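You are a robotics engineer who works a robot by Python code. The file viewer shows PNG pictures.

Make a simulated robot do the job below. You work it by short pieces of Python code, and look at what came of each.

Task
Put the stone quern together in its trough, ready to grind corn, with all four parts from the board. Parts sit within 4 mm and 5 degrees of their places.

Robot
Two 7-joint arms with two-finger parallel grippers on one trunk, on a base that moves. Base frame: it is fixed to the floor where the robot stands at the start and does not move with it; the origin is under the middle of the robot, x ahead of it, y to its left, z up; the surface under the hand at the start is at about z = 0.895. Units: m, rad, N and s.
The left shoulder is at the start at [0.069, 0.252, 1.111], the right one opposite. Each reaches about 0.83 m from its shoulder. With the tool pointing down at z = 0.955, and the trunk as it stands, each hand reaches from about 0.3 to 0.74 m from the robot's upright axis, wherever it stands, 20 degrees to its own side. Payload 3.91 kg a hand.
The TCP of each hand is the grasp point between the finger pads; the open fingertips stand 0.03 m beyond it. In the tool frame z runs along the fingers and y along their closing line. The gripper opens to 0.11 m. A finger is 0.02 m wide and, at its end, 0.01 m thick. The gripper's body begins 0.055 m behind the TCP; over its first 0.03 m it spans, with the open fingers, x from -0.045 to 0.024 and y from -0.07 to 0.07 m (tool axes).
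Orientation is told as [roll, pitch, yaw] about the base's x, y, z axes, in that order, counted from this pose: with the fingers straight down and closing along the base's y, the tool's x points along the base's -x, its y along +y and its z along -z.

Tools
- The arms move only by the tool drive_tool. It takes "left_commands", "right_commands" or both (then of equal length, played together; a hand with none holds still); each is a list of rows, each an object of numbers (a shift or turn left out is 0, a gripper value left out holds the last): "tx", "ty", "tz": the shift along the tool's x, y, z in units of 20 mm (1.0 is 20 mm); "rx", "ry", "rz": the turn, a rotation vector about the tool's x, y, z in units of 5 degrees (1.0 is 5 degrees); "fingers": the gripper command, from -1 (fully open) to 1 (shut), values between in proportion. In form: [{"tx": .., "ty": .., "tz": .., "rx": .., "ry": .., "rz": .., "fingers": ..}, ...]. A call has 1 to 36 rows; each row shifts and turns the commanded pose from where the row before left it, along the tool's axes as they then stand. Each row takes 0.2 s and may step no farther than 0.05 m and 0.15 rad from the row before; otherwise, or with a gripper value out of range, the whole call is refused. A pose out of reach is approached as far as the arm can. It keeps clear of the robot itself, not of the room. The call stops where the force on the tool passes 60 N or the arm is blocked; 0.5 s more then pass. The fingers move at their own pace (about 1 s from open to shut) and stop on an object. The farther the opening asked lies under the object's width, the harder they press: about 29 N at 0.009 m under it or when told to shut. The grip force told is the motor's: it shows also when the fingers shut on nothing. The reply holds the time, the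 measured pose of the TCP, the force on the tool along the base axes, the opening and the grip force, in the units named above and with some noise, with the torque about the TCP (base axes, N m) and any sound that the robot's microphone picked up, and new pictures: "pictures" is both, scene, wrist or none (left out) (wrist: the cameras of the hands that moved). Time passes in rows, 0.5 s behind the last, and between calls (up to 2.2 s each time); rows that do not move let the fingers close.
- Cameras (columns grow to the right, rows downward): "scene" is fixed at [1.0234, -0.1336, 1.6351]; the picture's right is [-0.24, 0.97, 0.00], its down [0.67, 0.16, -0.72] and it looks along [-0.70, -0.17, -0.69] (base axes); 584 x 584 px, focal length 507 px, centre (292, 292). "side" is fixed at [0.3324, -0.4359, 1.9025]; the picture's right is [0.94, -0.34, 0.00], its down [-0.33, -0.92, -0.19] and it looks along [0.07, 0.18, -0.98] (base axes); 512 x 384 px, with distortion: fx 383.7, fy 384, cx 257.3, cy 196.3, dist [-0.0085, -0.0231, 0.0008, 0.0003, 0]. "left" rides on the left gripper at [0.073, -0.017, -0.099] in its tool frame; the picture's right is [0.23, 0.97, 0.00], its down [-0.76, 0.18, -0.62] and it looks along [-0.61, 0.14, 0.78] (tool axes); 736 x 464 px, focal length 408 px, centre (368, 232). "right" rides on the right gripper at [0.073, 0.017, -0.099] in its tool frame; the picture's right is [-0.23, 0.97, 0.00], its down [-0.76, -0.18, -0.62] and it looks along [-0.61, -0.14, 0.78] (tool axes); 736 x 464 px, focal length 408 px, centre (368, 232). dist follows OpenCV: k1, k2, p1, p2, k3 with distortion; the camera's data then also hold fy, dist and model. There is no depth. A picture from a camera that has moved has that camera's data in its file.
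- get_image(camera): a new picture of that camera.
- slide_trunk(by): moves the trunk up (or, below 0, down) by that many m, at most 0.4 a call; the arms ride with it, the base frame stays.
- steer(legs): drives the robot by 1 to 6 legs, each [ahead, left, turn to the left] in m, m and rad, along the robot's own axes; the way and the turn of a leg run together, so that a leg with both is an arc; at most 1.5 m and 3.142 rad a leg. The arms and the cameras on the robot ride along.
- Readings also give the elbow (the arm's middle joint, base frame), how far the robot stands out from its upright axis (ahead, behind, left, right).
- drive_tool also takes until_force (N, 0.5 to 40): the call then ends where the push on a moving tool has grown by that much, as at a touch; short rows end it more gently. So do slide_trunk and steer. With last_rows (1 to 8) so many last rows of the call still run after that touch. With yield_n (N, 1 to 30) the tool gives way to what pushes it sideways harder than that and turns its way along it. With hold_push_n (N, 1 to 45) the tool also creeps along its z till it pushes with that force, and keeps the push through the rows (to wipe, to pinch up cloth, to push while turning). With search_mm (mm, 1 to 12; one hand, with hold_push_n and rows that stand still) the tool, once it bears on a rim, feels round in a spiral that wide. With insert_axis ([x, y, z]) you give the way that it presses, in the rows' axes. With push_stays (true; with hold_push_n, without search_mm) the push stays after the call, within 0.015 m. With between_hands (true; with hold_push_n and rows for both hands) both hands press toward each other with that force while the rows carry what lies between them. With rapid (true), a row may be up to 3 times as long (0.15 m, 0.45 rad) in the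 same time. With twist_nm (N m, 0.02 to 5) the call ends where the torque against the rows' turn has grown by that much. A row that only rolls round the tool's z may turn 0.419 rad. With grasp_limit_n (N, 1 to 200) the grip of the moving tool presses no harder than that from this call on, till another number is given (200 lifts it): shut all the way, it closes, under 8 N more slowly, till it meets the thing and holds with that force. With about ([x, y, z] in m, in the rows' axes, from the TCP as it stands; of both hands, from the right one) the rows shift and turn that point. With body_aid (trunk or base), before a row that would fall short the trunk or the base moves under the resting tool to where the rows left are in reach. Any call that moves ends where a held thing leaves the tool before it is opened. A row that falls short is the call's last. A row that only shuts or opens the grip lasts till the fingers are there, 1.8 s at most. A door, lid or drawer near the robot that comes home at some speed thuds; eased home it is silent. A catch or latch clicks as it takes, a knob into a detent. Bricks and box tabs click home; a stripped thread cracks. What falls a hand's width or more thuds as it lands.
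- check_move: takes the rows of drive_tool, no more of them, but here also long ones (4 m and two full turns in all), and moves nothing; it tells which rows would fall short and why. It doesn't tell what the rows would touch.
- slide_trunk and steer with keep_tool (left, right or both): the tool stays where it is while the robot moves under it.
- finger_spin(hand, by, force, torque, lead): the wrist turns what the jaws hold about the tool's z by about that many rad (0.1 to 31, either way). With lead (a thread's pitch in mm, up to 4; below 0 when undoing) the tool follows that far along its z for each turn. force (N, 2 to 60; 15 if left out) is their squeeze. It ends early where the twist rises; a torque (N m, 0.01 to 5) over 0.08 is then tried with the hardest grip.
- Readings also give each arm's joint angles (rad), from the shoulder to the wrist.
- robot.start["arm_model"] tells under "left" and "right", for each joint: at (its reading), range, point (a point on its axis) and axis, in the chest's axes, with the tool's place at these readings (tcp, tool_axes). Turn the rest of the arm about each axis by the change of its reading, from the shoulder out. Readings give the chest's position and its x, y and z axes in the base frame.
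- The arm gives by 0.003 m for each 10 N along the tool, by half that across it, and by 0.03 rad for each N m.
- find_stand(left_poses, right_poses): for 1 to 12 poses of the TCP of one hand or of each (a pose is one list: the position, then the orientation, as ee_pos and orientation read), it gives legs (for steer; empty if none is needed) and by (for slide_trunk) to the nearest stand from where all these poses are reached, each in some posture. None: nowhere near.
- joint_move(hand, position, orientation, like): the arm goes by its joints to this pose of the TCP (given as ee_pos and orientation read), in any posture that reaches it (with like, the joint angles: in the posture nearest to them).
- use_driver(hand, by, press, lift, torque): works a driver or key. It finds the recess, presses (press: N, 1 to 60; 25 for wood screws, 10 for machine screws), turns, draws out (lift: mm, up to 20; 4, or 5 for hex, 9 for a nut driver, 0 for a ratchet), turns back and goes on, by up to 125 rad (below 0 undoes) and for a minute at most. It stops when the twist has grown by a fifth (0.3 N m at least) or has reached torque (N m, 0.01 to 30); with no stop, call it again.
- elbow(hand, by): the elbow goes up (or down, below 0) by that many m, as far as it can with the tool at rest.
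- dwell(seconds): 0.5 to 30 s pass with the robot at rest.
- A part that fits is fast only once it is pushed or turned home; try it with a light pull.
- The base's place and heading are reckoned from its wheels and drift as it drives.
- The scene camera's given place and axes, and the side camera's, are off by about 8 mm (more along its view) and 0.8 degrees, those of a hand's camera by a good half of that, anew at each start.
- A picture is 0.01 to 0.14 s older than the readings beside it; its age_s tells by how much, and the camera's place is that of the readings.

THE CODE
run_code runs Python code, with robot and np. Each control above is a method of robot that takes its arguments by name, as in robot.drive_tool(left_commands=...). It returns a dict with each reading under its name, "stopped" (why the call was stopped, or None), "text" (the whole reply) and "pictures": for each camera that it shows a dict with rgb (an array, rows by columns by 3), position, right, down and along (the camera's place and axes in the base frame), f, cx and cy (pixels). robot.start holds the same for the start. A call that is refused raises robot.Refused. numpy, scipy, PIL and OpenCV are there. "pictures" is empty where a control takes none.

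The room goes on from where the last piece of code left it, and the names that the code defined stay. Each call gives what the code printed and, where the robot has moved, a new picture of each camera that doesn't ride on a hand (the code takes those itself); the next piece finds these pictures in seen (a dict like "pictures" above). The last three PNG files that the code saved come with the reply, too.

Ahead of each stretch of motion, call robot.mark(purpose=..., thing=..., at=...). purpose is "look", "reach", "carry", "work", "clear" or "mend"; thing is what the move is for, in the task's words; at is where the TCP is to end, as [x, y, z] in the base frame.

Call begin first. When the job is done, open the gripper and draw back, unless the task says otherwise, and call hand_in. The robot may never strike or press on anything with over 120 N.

Request:
begin()

```text
The code runs in /workdir/runs/start0.
t: 0.0
left_ee_pos: [0.4327, -0.0061, 1.2405]
left_orientation: [0.0, -0.002, 0.001]
left_wrist_force: [-1.0, -0.1, -0.9]
left_moment: [0.03, 0.03, -0.01]
left_opening: 0.1101
left_grasp_force: 0.0
left_joint angles: [2.731, 0.126, -1.47, 1.292, -0.969, 1.892, -1.84]
left_elbow: [0.333, 0.264, 1.3152]
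right_ee_pos: [0.2991, -0.4051, 1.1997]
right_orientation: [0.001, 0.001, 0.002]
right_wrist_force: [-0.1, 0.1, 0.4]
right_moment: [0.0, 0.0, 0.01]
right_opening: 0.1098
right_grasp_force: 0.1
right_joint angles: [0.843, 2.105, 0.262, 2.016, 2.328, -1.847, 0.534]
right_elbow: [0.0366, -0.5325, 1.2862]
trunk travel left (down, up): [-0.375, 0.139]
robot x, y, heading: [0.0034, -0.0002, -0.001]
stands out: [0.478, 0.3, 0.331, 0.615]
chest position: [0.052, 0.0002, 1.1204]
chest axes: [[0.8749, 0.0, -0.4843], [0.0, 1.0, 0.0], [0.4843, 0.0, 0.8749]]
at 0 s; pictures: scene, side
```

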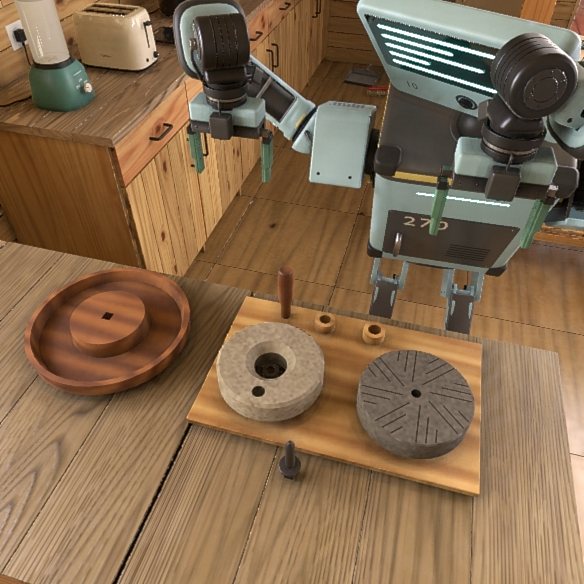

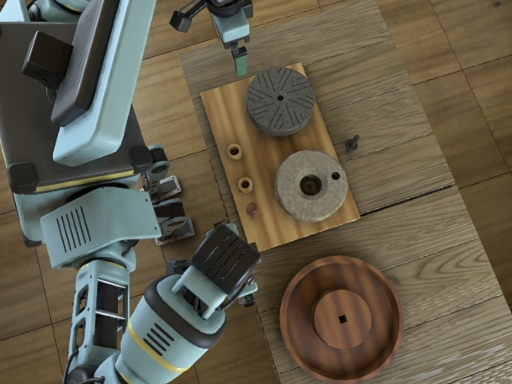

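```python
from PIL import Image
import cv2, os
print(robot.start.keys())
print(robot.start['arm_model'])
P=robot.start['pictures']
for k,v in P.items():
    print(k,{a:b for a,b in v.items() if a!='rgb'})
def crop(p,box,s,name):
    im=Image.fromarray(np.asarray(p['rgb']).astype(np.uint8)).crop(box)
    im=im.resize((im.width*s,im.height*s),Image.BICUBIC); im.save(name)
crop(P['scene'],(180,250,500,510),4,'a.png')
crop(P['scene'],(10,250,210,410),6,'b.png')
crop(P['side'],(190,50,420,384),4,'c.png')
```

```text
dict_keys(['stopped', 'text', 't', 'left_ee_pos', 'left_orientation', 'left_wrist_force', 'left_moment', 'left_opening', 'left_grasp_force', 'left_joint angles', 'left_elbow', 'right_ee_pos', 'right_orientation', 'right_wrist_force', 'right_moment', 'right_opening', 'right_grasp_force', 'right_joint angles', 'right_elbow', 'trunk travel left (down, up)', 'robot x, y, heading', 'stands out', 'chest position', 'chest axes', 'pictures', 'arm_model'])
{'left': {'at': [2.73092, 0.12584, -1.46957, 1.29102, -0.96918, 1.89211, -1.83993], 'range': [[-1.15192, 2.96706], [-0.40143, 2.56563], [-2.56563, 2.56563], [0.03491, 2.51327], [-2.86234, 2.86234], [-2.00713, 2.00713], [-3.00197, 3.00197]], 'point': [[0.02, 0.182, 0.0], [0.02, 0.252, 0.0], [0.0596, 0.2645, 0.0908], [0.1506, 0.2641, 0.3074], [0.169, 0.1861, 0.3716], [0.1833, -0.0049, 0.4551], [0.21, -0.0049, 0.407]], 'axis': [[0.0, -1.0, 0.0], [-0.9168, 0.0, 0.3993], [-0.3961, -0.1254, -0.9096], [0.9172, -0.1003, -0.3856], [-0.0682, 0.914, -0.3999], [0.8427, 0.2673, 0.4673], [-0.4852, 0.0008, 0.8744]], 'slides': [False, False, False, False, False, False, False], 'tcp': [0.2755, -0.005, 0.289], 'tool_axes': [[-0.8744, -0.0015, -0.4851], [-0.0009, 1.0, -0.0014], [0.4852, -0.0008, -0.8744]]}, 'right': {'at': [0.84299, 2.10434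, 0.26267, 2.01516, 2.32827, -1.84638, 0.53337], 'range': [[-1.15192, 2.96706], [-0.40143, 2.56563], [-2.56563, 2.56563], [0.03491, 2.51327], [-2.86234, 2.86234], [-2.00713, 2.00713], [-3.00197, 3.00197]], 'point': [[0.02, -0.182, 0.0], [0.02, -0.252, 0.0], [-0.0179, -0.338, 0.0338], [-0.0921, -0.5346, 0.1387], [-0.038, -0.5081, 0.222], [0.0858, -0.4059, 0.3556], [0.1124, -0.4059, 0.3075]], 'axis': [[0.0, -1.0, 0.0], [-0.6652, 0.0, -0.7467], [-0.3797, -0.861, 0.3383], [-0.7935, 0.4911, 0.3593], [0.5925, 0.4893, 0.6399], [0.4447, -0.8611, 0.2467], [0.4851, 0.0, -0.8745]], 'slides': [False, False, False, False, False, False, False], 'tcp': [0.1779, -0.4059, 0.1895], 'tool_axes': [[-0.8745, -0.0001, -0.4851], [-0.0001, 1.0, -0.0001], [0.4851, 0.0, -0.8745]]}}
scene {'position': array([ 1.0234, -0.1336,  1.6351]), 'right': array([-0.236 ,  0.9718,  0.    ]), 'down': array([ 0.6743,  0.1637, -0.72  ]), 'along': array([-0.6997, -0.1699, -0.6939]), 'f': 507.2, 'cx': 292.0, 'cy': 292.0, 'age_s': 0.098}
right {'position': array([ 0.2262, -0.3883,  1.2998]), 'right': array([ 2.263e-01,  9.741e-01, -2.000e-04]), 'down': array([ 0.7611, -0.1766,  0.6242]), 'along': array([ 0.6079, -0.1414, -0.7813]), 'f': 407.5, 'cx': 368.0, 'cy': 232.0, 'age_s': 0.078}
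left {'position': array([ 0.3588, -0.0226,  1.3395]), 'right': array([-2.284e-01,  9.736e-01, -4.000e-04]), 'down': array([0.761 , 0.1788, 0.6235]), 'along': array([ 0.6071,  0.1421, -0.7818]), 'f': 407.5, 'cx': 368.0, 'cy': 232.0, 'age_s': 0.086}
side {'position': array([ 0.3324, -0.4359,  1.9025]), 'right': array([ 0.9414, -0.3372,  0.    ]), 'down': array([-0.3309, -0.9236, -0.1937]), 'along': array([ 0.0653,  0.1824, -0.9811]), 'f': 383.7, 'cx': 257.3, 'cy': 196.3, 'fy': 384.0, 'dist': array([-0.0085, -0.0231,  0.0008,  0.0003,  0.    ]), 'model': 'radial', 'age_s': 0.09}
at 0 s; pictures: a.png, b.png, c.png
```

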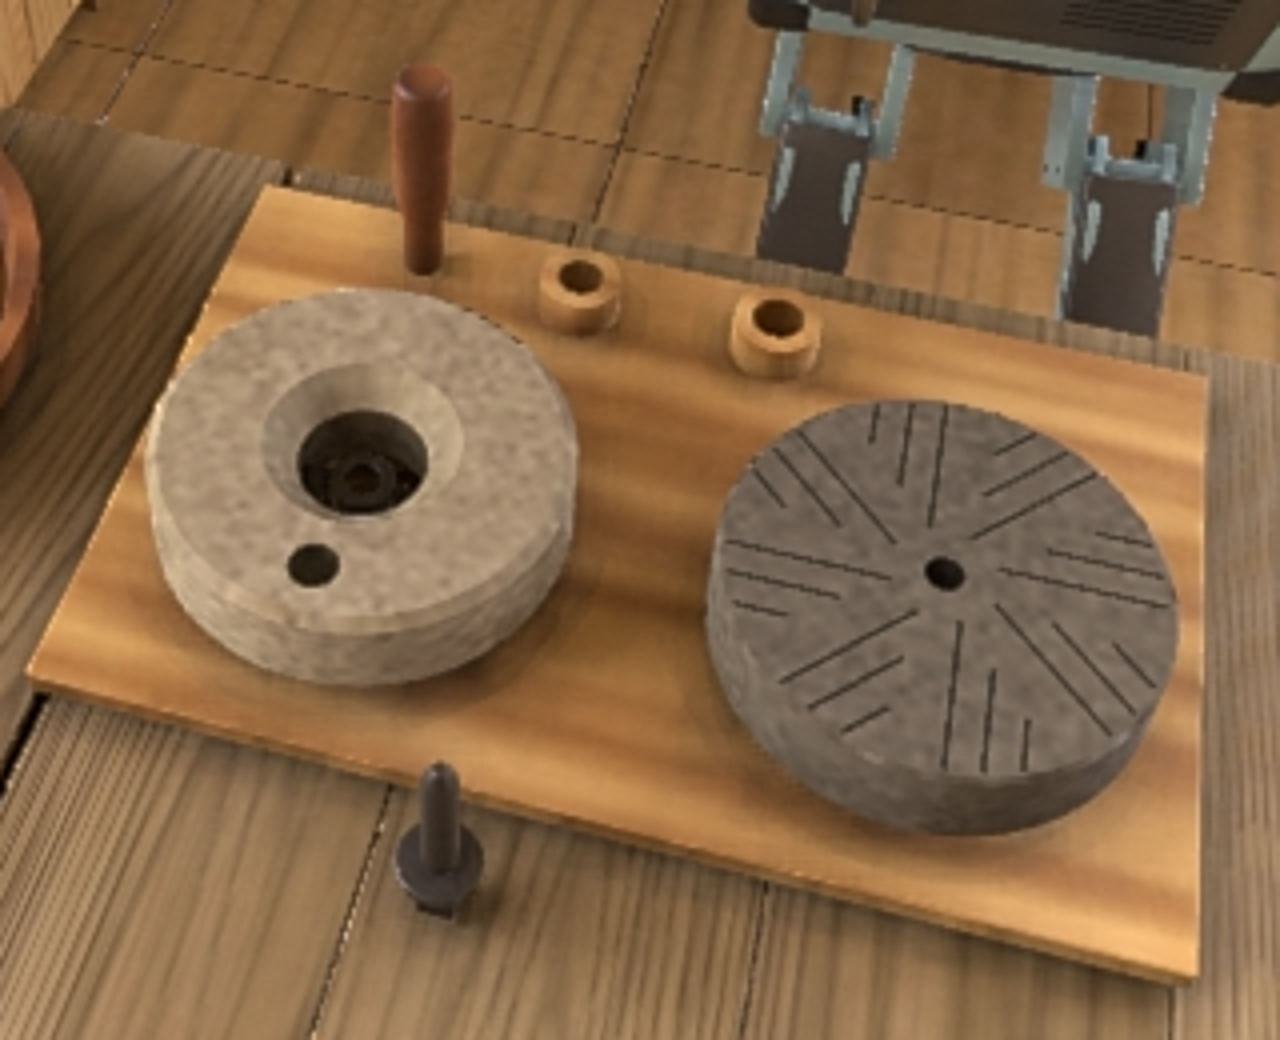

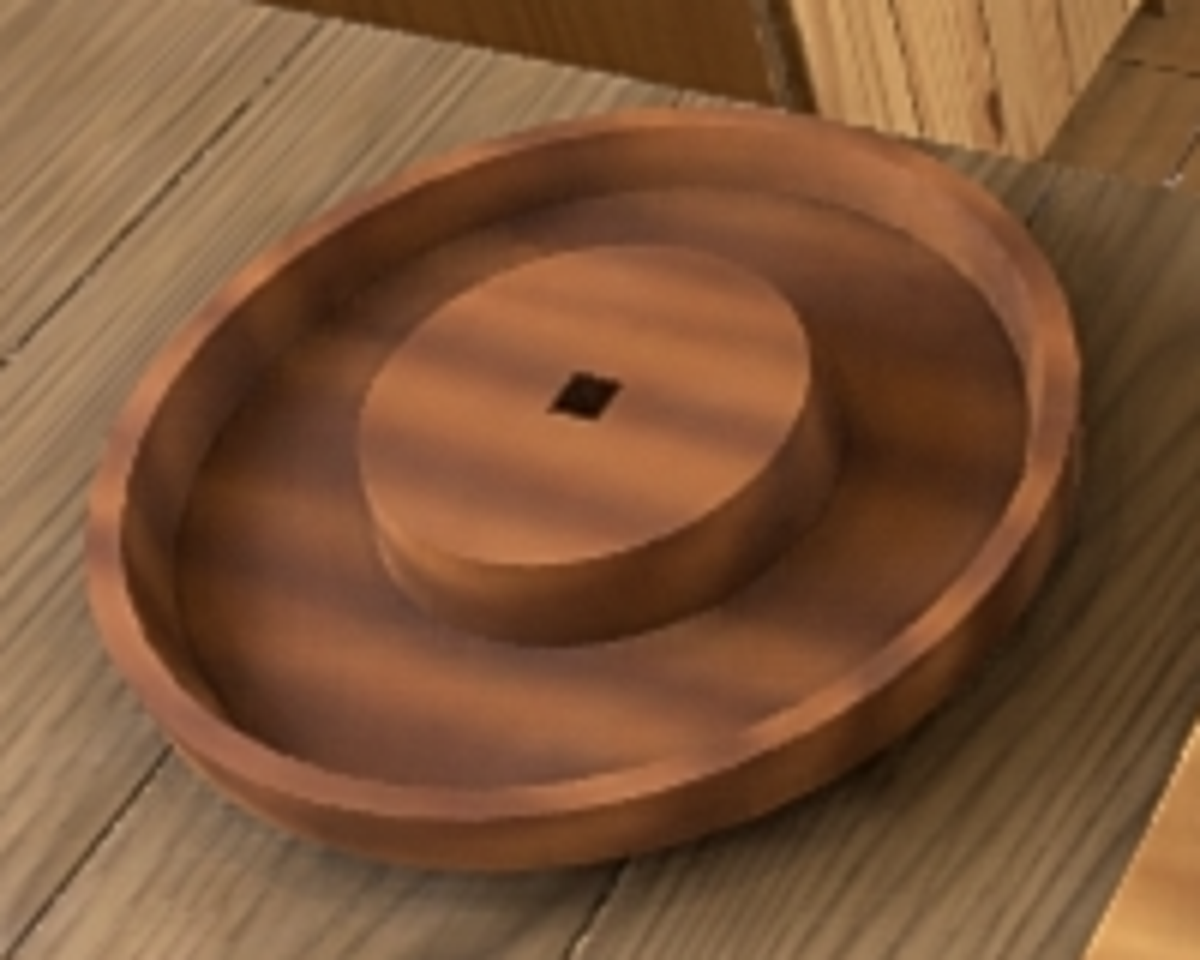

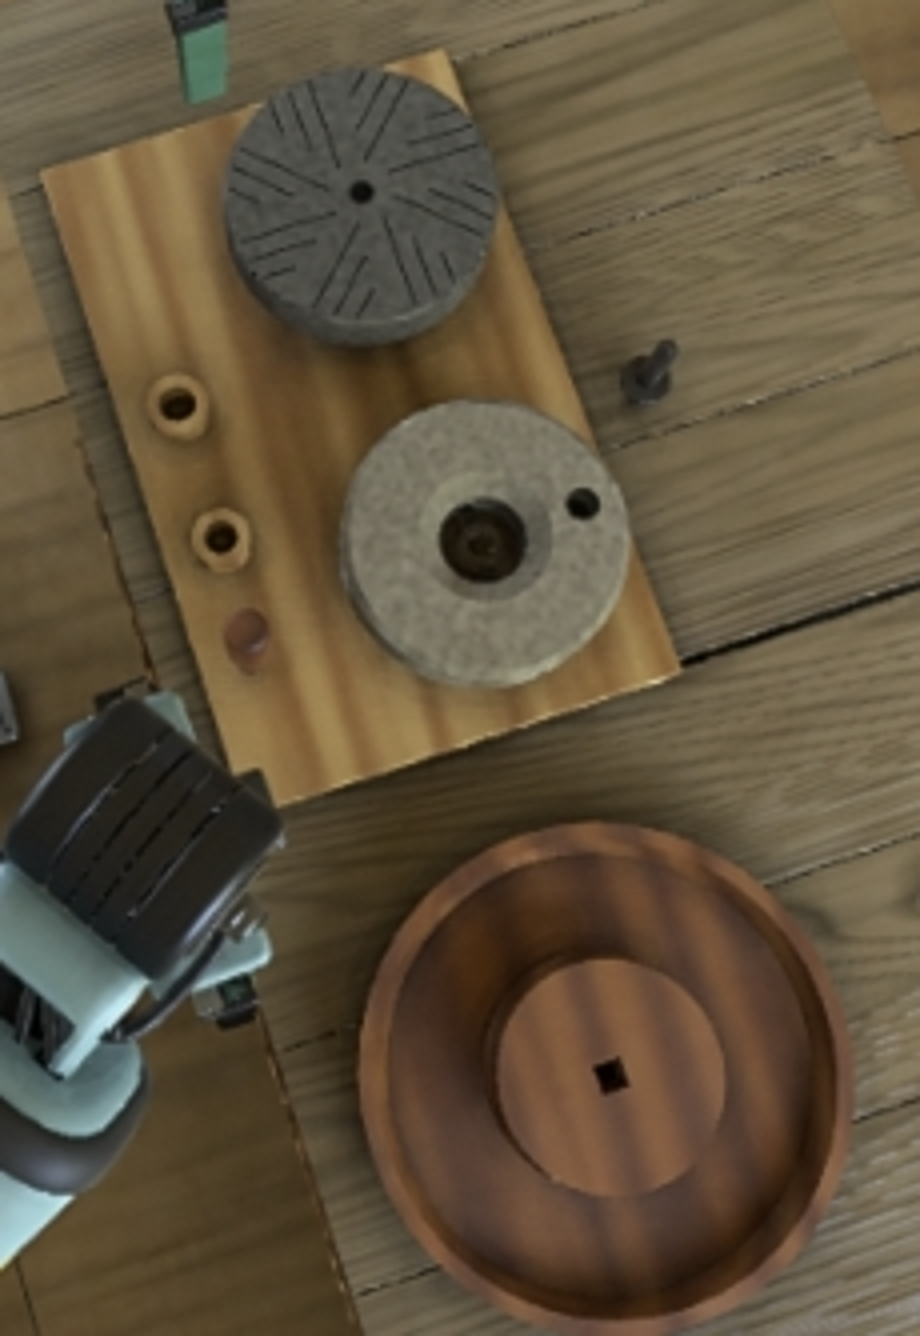

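```python
def save(p,name,s=1):
    im=Image.fromarray(np.asarray(p['rgb']).astype(np.uint8))
    if s!=1: im=im.resize((int(im.width*s),int(im.height*s)),Image.BICUBIC)
    im.save(name)
save(P['left'],'a.png',2); save(P['right'],'b.png',2)
def ray(p,u,v):
    f=p['f']; fy=p.get('fy',f)
    if 'dist' in p:
        K=np.array([[f,0,p['cx']],[0,fy,p['cy']],[0,0,1]])
        x,y=cv2.undistortPoints(np.array([[[u,v]]],float),K,np.array(p['dist'],float))[0,0]
    else:
        x,y=(u-p['cx'])/f,(v-p['cy'])/fy
    d=np.array(p['right'])*x+np.array(p['down'])*y+np.array(p['along'])
    return np.array(p['position'],float),d/np.linalg.norm(d)
def onz(p,u,v,z):
    o,d=ray(p,u,v); return o+d*(z-o[2])/d[2]
def proj(p,X):
    X=np.asarray(X,float)-np.array(p['position'])
    x=X@np.array(p['right']);y=X@np.array(p['down']);z=X@np.array(p['along'])
    x=x/z;y=y/z
    if 'dist' in p:
        k1,k2,p1,p2,k3=p['dist'];r2=x*x+y*y;k=1+k1*r2+k2*r2**2+k3*r2**3
        x,y=x*k+2*p1*x*y+p2*(r2+2*x*x),y*k+p1*(r2+2*y*y)+2*p2*x*y
    return np.stack([p['cx']+p['f']*x,p['cy']+p.get('fy',p['f'])*y],-1)
def tri(obs):
    A=np.zeros((3,3));b=np.zeros(3);R=[]
    for p,u,v in obs:
        o,d=ray(p,u,v);M=np.eye(3)-np.outer(d,d);A+=M;b+=M@o;R.append((o,M))
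    X=np.linalg.solve(A,b)
    return X,[round(float(np.linalg.norm(M@(X-o))),4) for o,M in R]
S,D=P['scene'],P['side']
sc=lambda x,y:(S,180+x/4,250+y/4)
sb=lambda x,y:(S,10+x/6,250+y/6)
sd=lambda x,y:(D,190+x/4,50+y/4)
for n,o in dict(bedhole=[sc(944,573),sd(361,191)],handlehole=[sc(313,565),sd(582,503)],sq=[sb(585,395),sd(609,1076)],
 spindletop=[sc(440,768),sd(667,348)],collar=[sc(440,860),sd(645,380)],ring1=[sc(580,276),sd(221,537)],ring2=[sc(778,318),sd(178,404)],handletop=[sc(423,80),sd(246,632)],
 c1=[sc(28,676),sd(680,668)],c2=[sc(1198,975),sd(444,50)],c3=[sc(1207,378),sd(42,172)],c4=[sc(267,187),sd(275,806)],rynd=[sc(362,475),sd(482,542)]).items():
    print(n,*tri(o))
```

```text
bedhole [ 0.53724229 -0.04958205  0.9859525 ] [0.0066, 0.0066]
handlehole [ 0.59330435 -0.28645516  0.98771117] [0.0046, 0.0046]
sq [ 0.48509546 -0.60721453  0.96311022] [0.0026, 0.0026]
spindletop [ 0.67442344 -0.2161999   1.00518096] [0.0049, 0.0049]
collar [ 0.67595613 -0.21607103  0.94289027] [0.0048, 0.0048]
ring1 [ 0.37931139 -0.22199833  0.94328879] [0.0046, 0.0046]
ring2 [ 0.38234257 -0.12879275  0.94223344] [0.005, 0.005]
handletop [ 0.36951988 -0.30008505  1.03998635] [0.0036, 0.0036]
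c1 [ 0.62989603 -0.39794961  0.92444405] [0.0043, 0.0043]
c2 [0.64289363 0.05800375 0.9216761 ] [0.0065, 0.0065]
c3 [0.34934962 0.06843084 0.91763075] [0.0054, 0.0054]
c4 [ 0.35252762 -0.38887706  0.93566222] [0.0007, 0.0007]
rynd [ 0.53116089 -0.284901    0.96536014] [0.0046, 0.0046]
at 0 s; pictures: a.png, b.png
```

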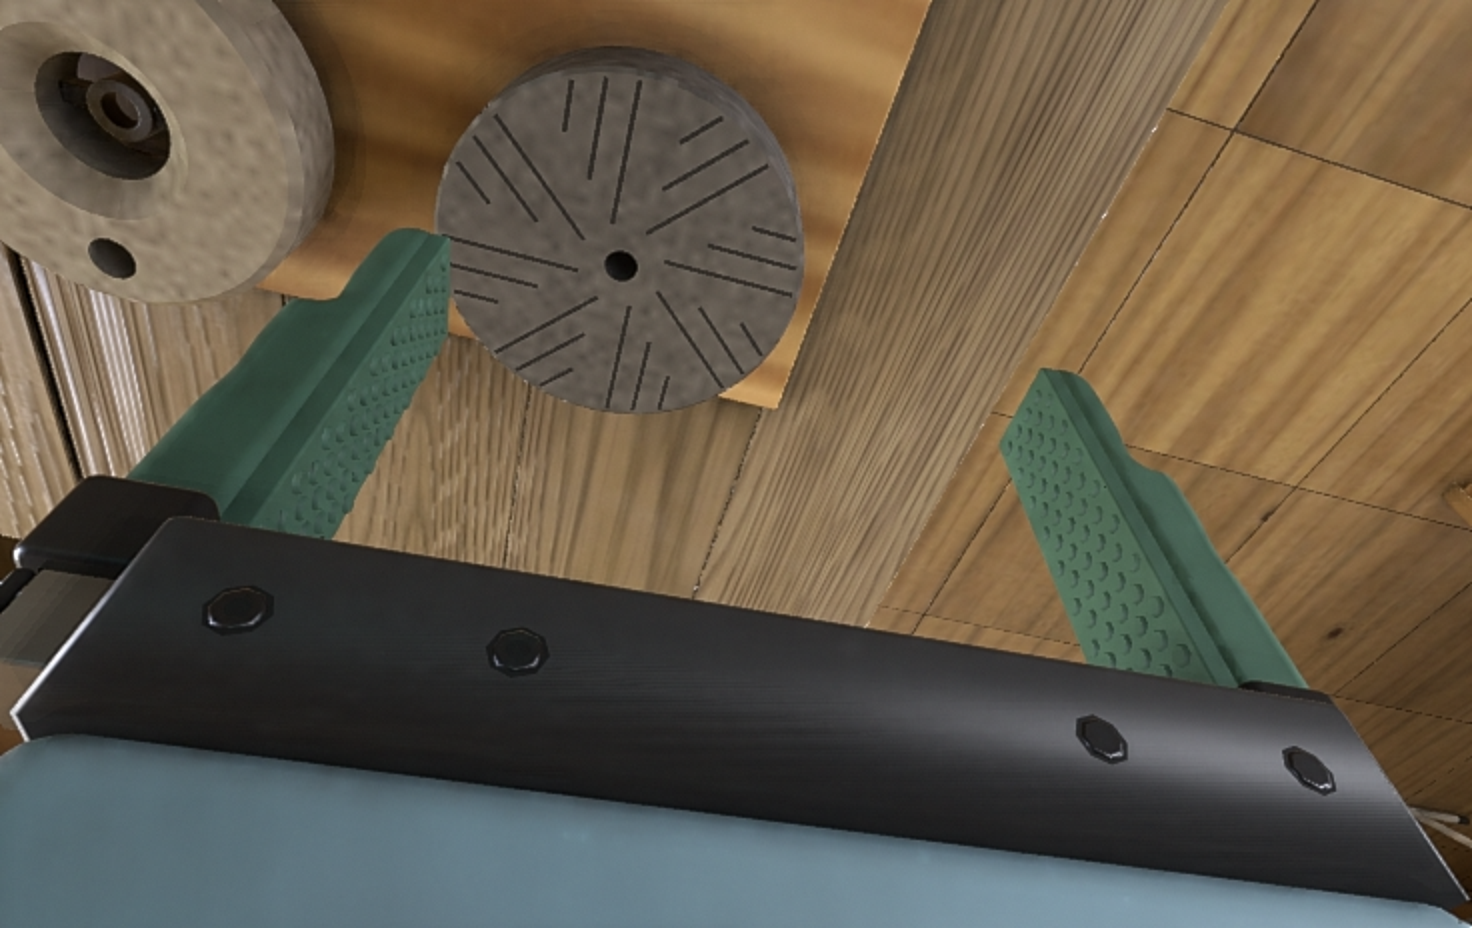

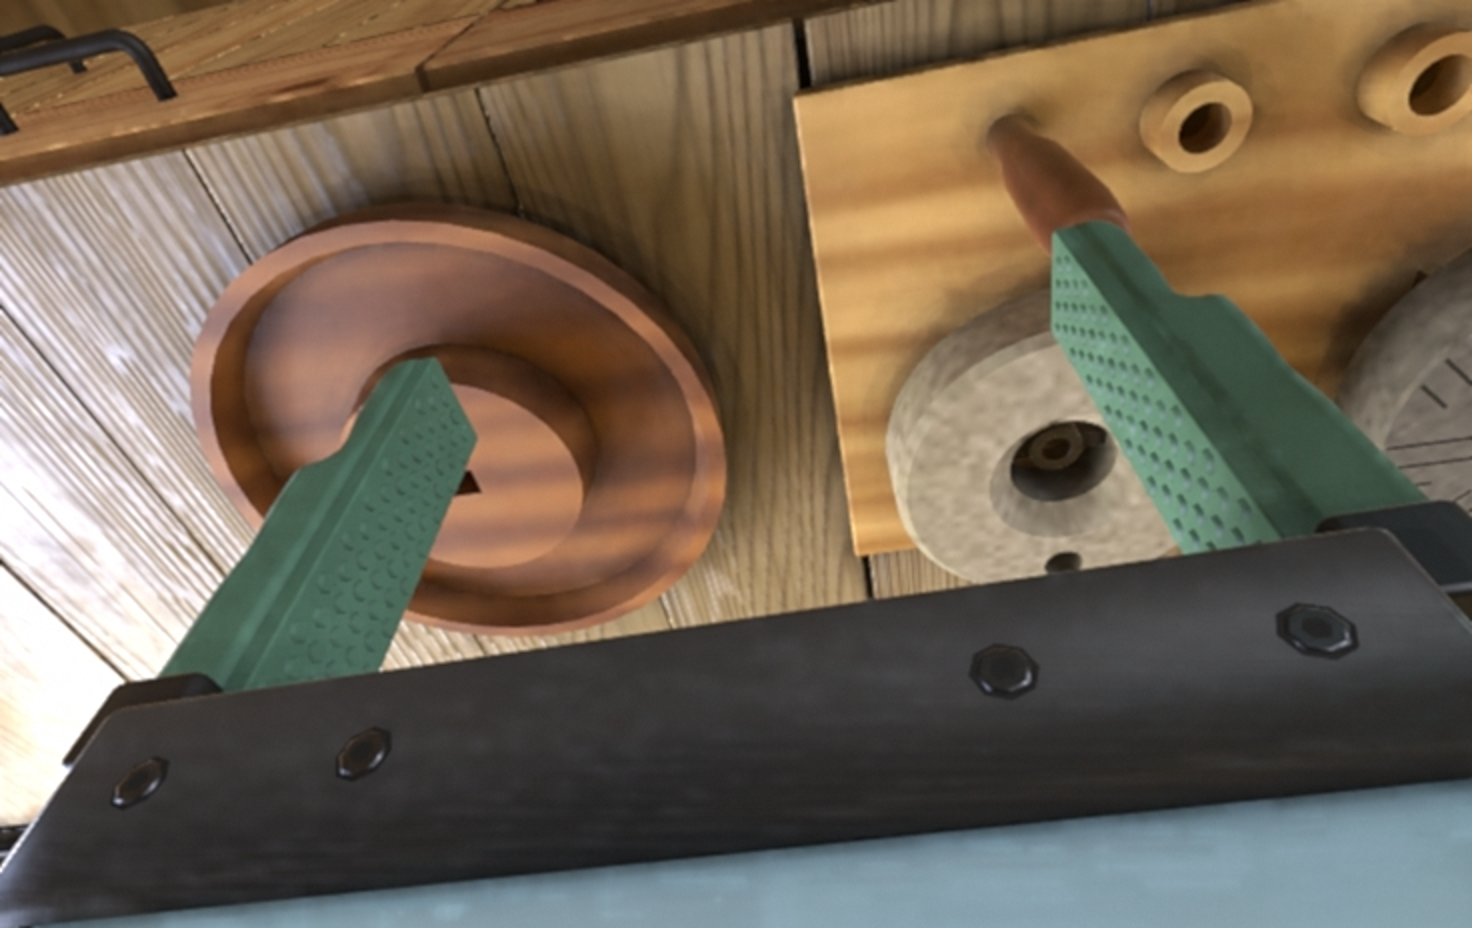

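```python
def avg(cam,n=4):
    ps=[robot.get_image(camera=cam)['pictures'][cam] for i in range(n)]
    p=dict(ps[0]); p['rgb']=np.mean([np.asarray(q['rgb'],float) for q in ps],0)
    for k in ('position','right','down','along'): p[k]=np.mean([q[k] for q in ps],0)
    return p
A0={c:avg(c,6) for c in ('scene','side','left','right')}
def crop(p,box,s,name=None,g=1.0,grid=0):
    a=np.clip(255*(np.asarray(p['rgb'],float)/255)**g,0,255).astype(np.uint8)
    im=Image.fromarray(a).crop(box)
    im=im.resize((im.width*s,im.height*s),Image.BICUBIC)
    if name: im.save(name)
    return im
crop(A0['scene'],(260,425,320,495),14,'a.png',0.7)
crop(A0['right'],(420,0,736,310),4,'b.png',0.7)
crop(A0['left'],(0,0,200,170),6,'c.png',0.6)
```

```text
at 0 s; pictures: a.png, b.png, c.png
```

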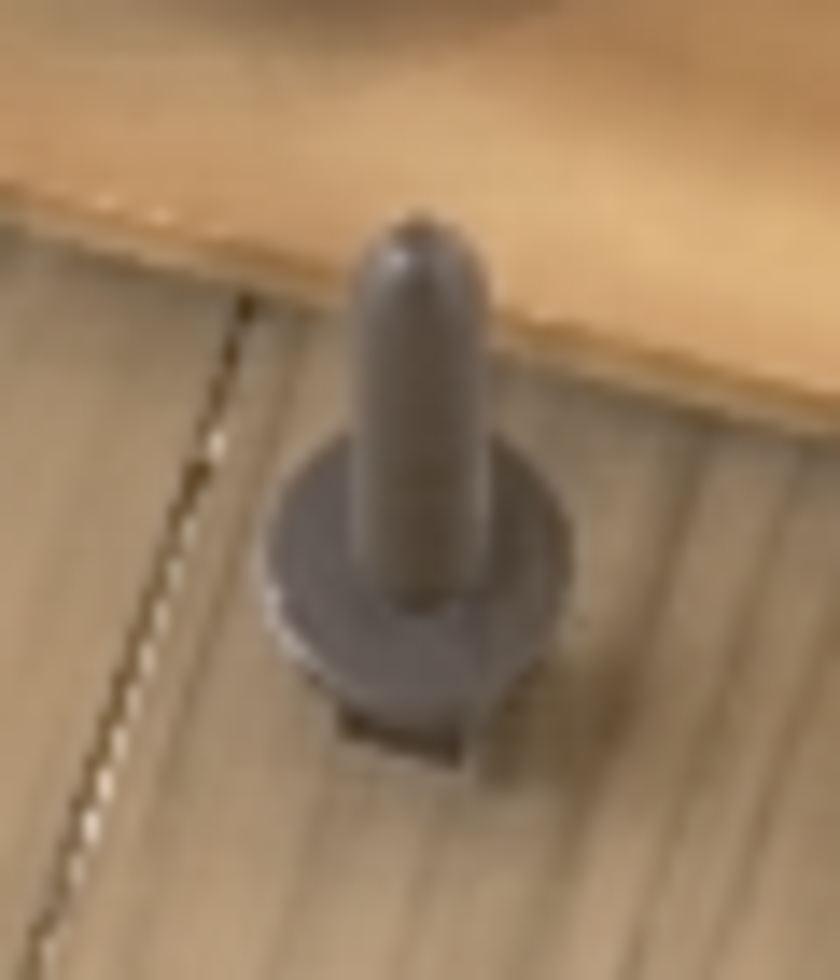

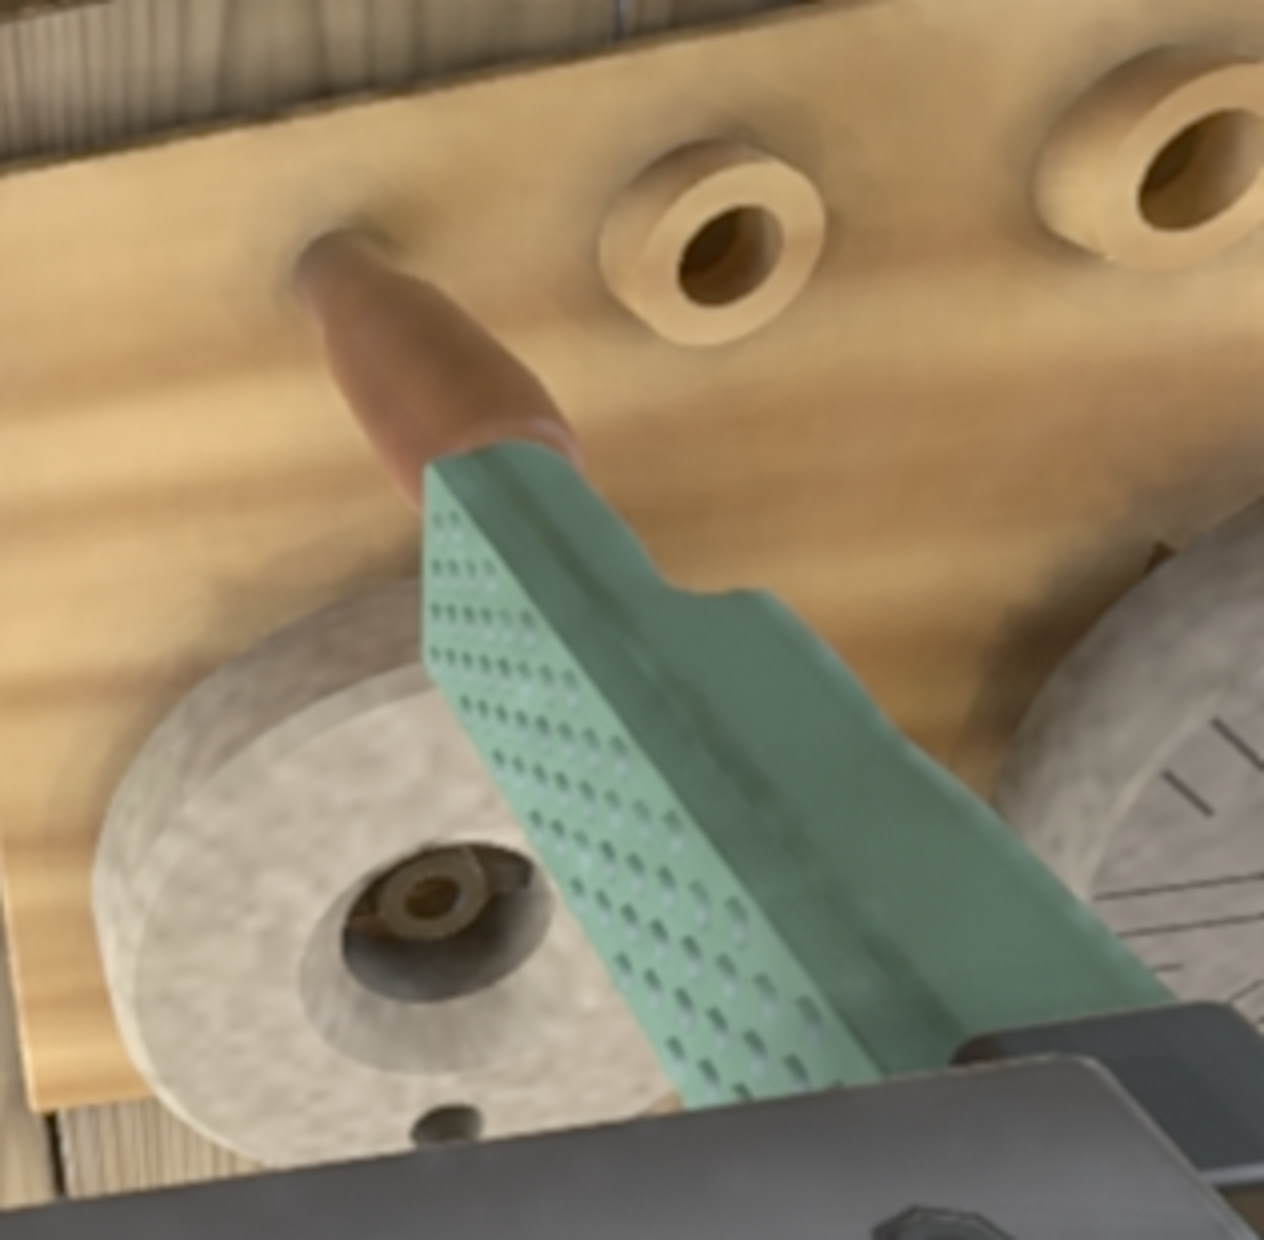

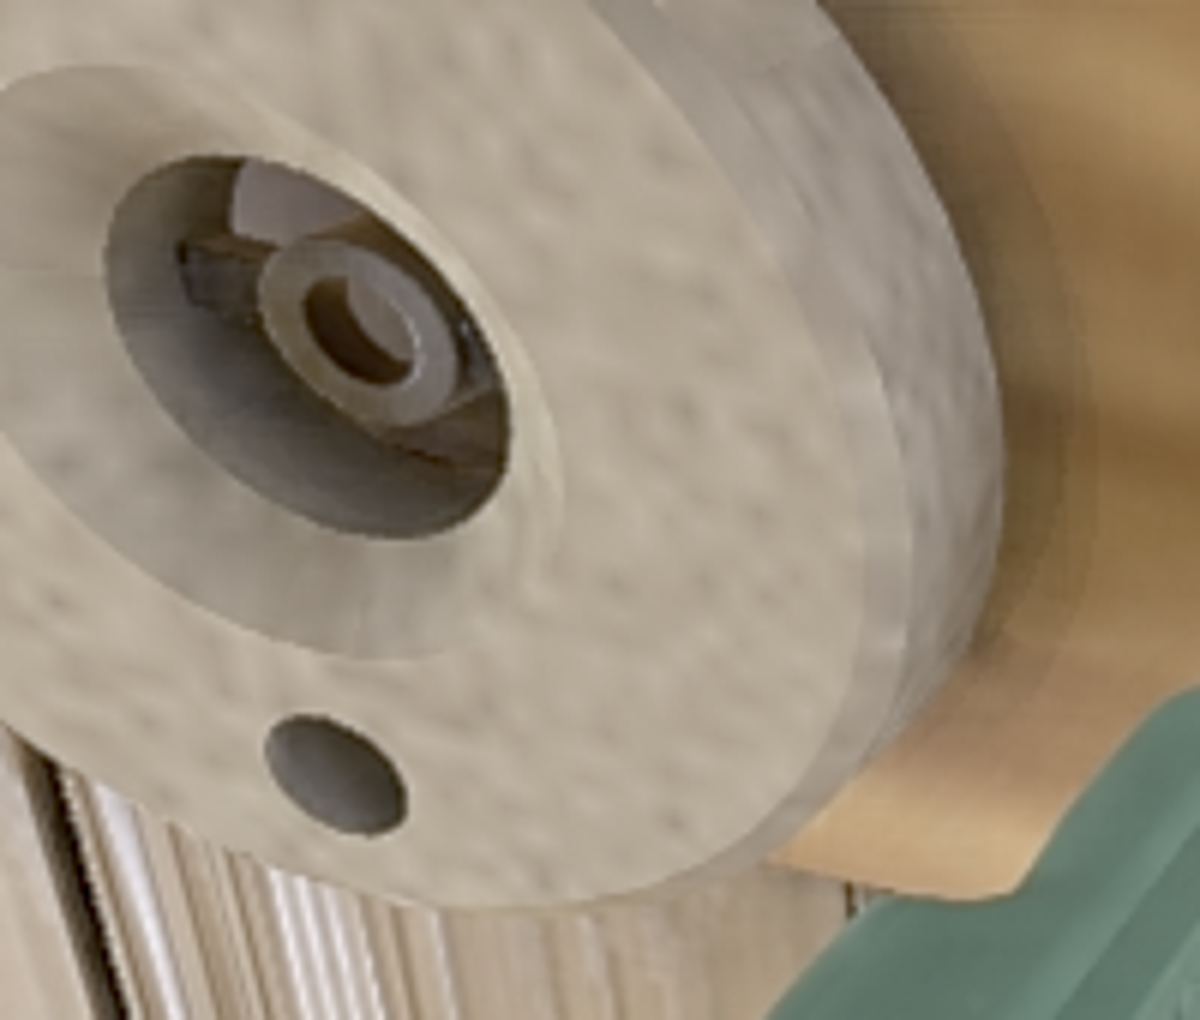

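```python
from PIL import ImageDraw
def sheet(items,name,s=10,h=20,g=0.7,cols=5):
    ims=[]
    for p,u,v,lab in items:
        u0,v0=int(round(u))-h,int(round(v))-h
        im=crop(p,(u0,v0,u0+2*h,v0+2*h),s,None,g)
        d=ImageDraw.Draw(im);x,y=(u-u0)*s,(v-v0)*s
        d.line([x-4,y,x+4,y],fill=(0,255,0));d.line([x,y-4,x,y+4],fill=(0,255,0));d.text((3,3),f"{lab} {u:.1f},{v:.1f}",fill=(0,255,255))
        ims.append(im)
    W=2*h*s;rows=(len(ims)+cols-1)//cols
    o=Image.new('RGB',(cols*W,rows*W))
    for i,im in enumerate(ims):o.paste(im,((i%cols)*W,(i//cols)*W))
    o.save(name)
fs=lambda x,y:('scene',180+x/4,250+y/4)
fb=lambda x,y:('scene',10+x/6,250+y/6)
fd=lambda x,y:('side',190+x/4,50+y/4)
fl=lambda x,y:('left',x/2,y/2)
fr=lambda x,y:('right',x/2,y/2)
OB=dict(bedhole=[fs(944,573),fd(361,191),fl(621,266)],
handlehole=[fs(313,565),fd(582,503),fl(112,258),fr(1064,563)],
sq=[fb(585,395),fd(609,1076)],
ring1=[fs(580,276),fd(221,537),fr(1205,128)],ring2=[fs(778,318),fd(178,404),fr(1441,85)],
c1=[fs(28,676),fd(680,668),fr(856,556)],c2=[fs(1198,975),fd(444,50),fl(777,408)],c3=[fs(1207,378),fd(42,172)],c4=[fs(267,187),fd(275,806),fr(794,97)],
rynd=[fs(362,475),fd(482,542),fl(120,110),fr(1056,448)])
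it=[(A0[c],u,v,k+' '+c) for k,o in OB.items() for c,u,v in o]
sheet(it[:15],'a.png',s=10,h=14);sheet(it[15:],'b.png',s=10,h=14)
```

```text
at 0 s; pictures: a.png, b.png
```

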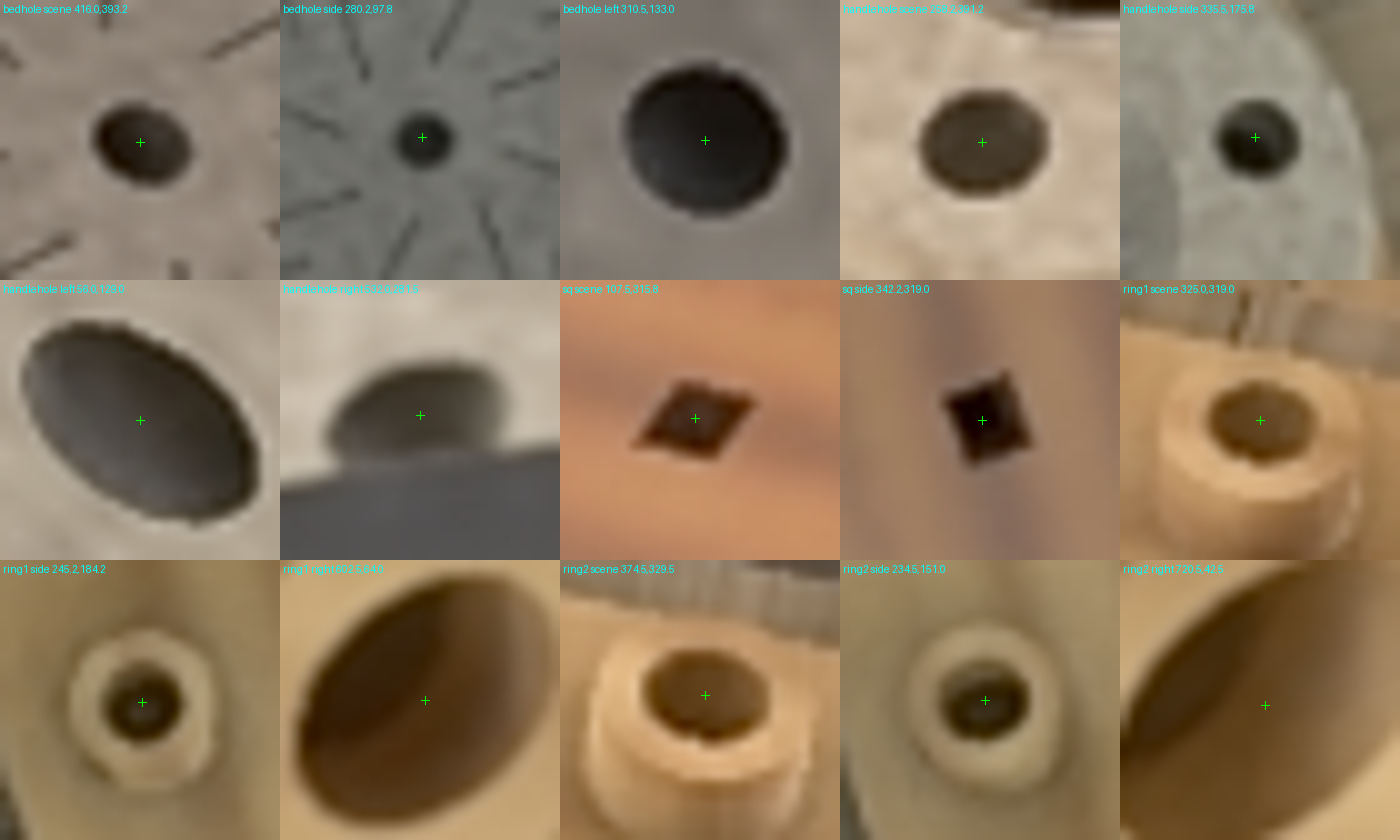

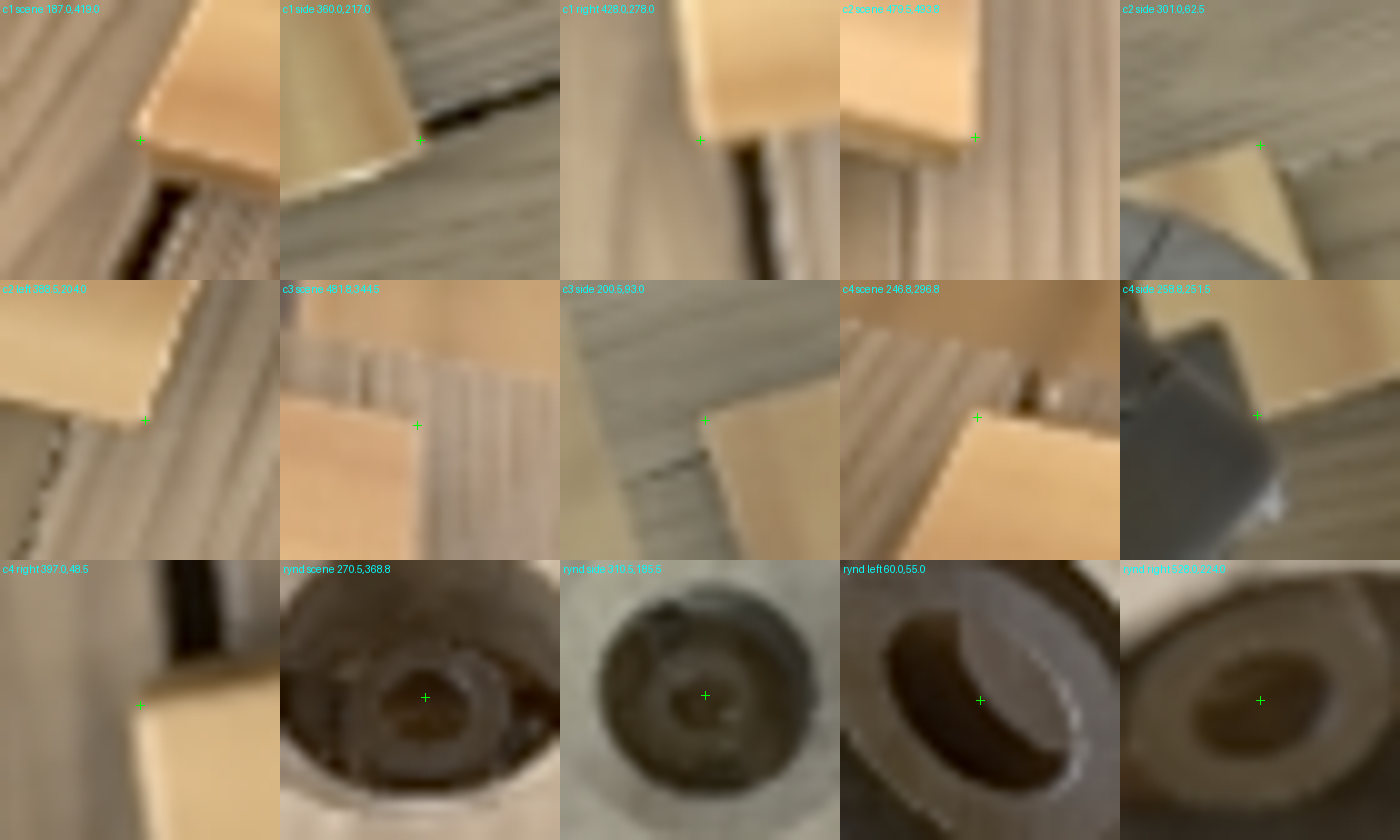

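```python
from scipy.spatial.transform import Rotation as Rot
from scipy.optimize import least_squares
R0=np.diag([-1.,1,-1])
def Rof(o): return Rot.from_euler('xyz',o).as_matrix()@R0
def Oof(R): return Rot.from_matrix(R@R0.T).as_euler('xyz')
st=robot.start
pose0={h:(np.array(st[h+'_ee_pos']),Rof(st[h+'_orientation'])) for h in('left','right')}
it=[]
for h in('left','right'):
    p,R=pose0[h]
    for sy in(-1,1):
        for sx in(-1,1):
            X=p+R@np.array([.01*sx,.055*sy,.03]);u,v=proj(A0[h],X);it.append((A0[h],u,v,f'{h} {sx} {sy}'))
sheet(it,'a.png',s=7,h=24,cols=4)
it=[]
for h in('left','right'):
    p,R=pose0[h]
    for c in('scene','side'):
      for sy in(-1,1):
        X=p+R@np.array([0,.06*sy,.03]);u,v=proj(A0[c],X);it.append((A0[c],u,v,f'{h} {c} {sy}'))
sheet(it,'b.png',s=8,h=20,cols=4)
```

```text
at 0 s; pictures: a.png, b.png
```

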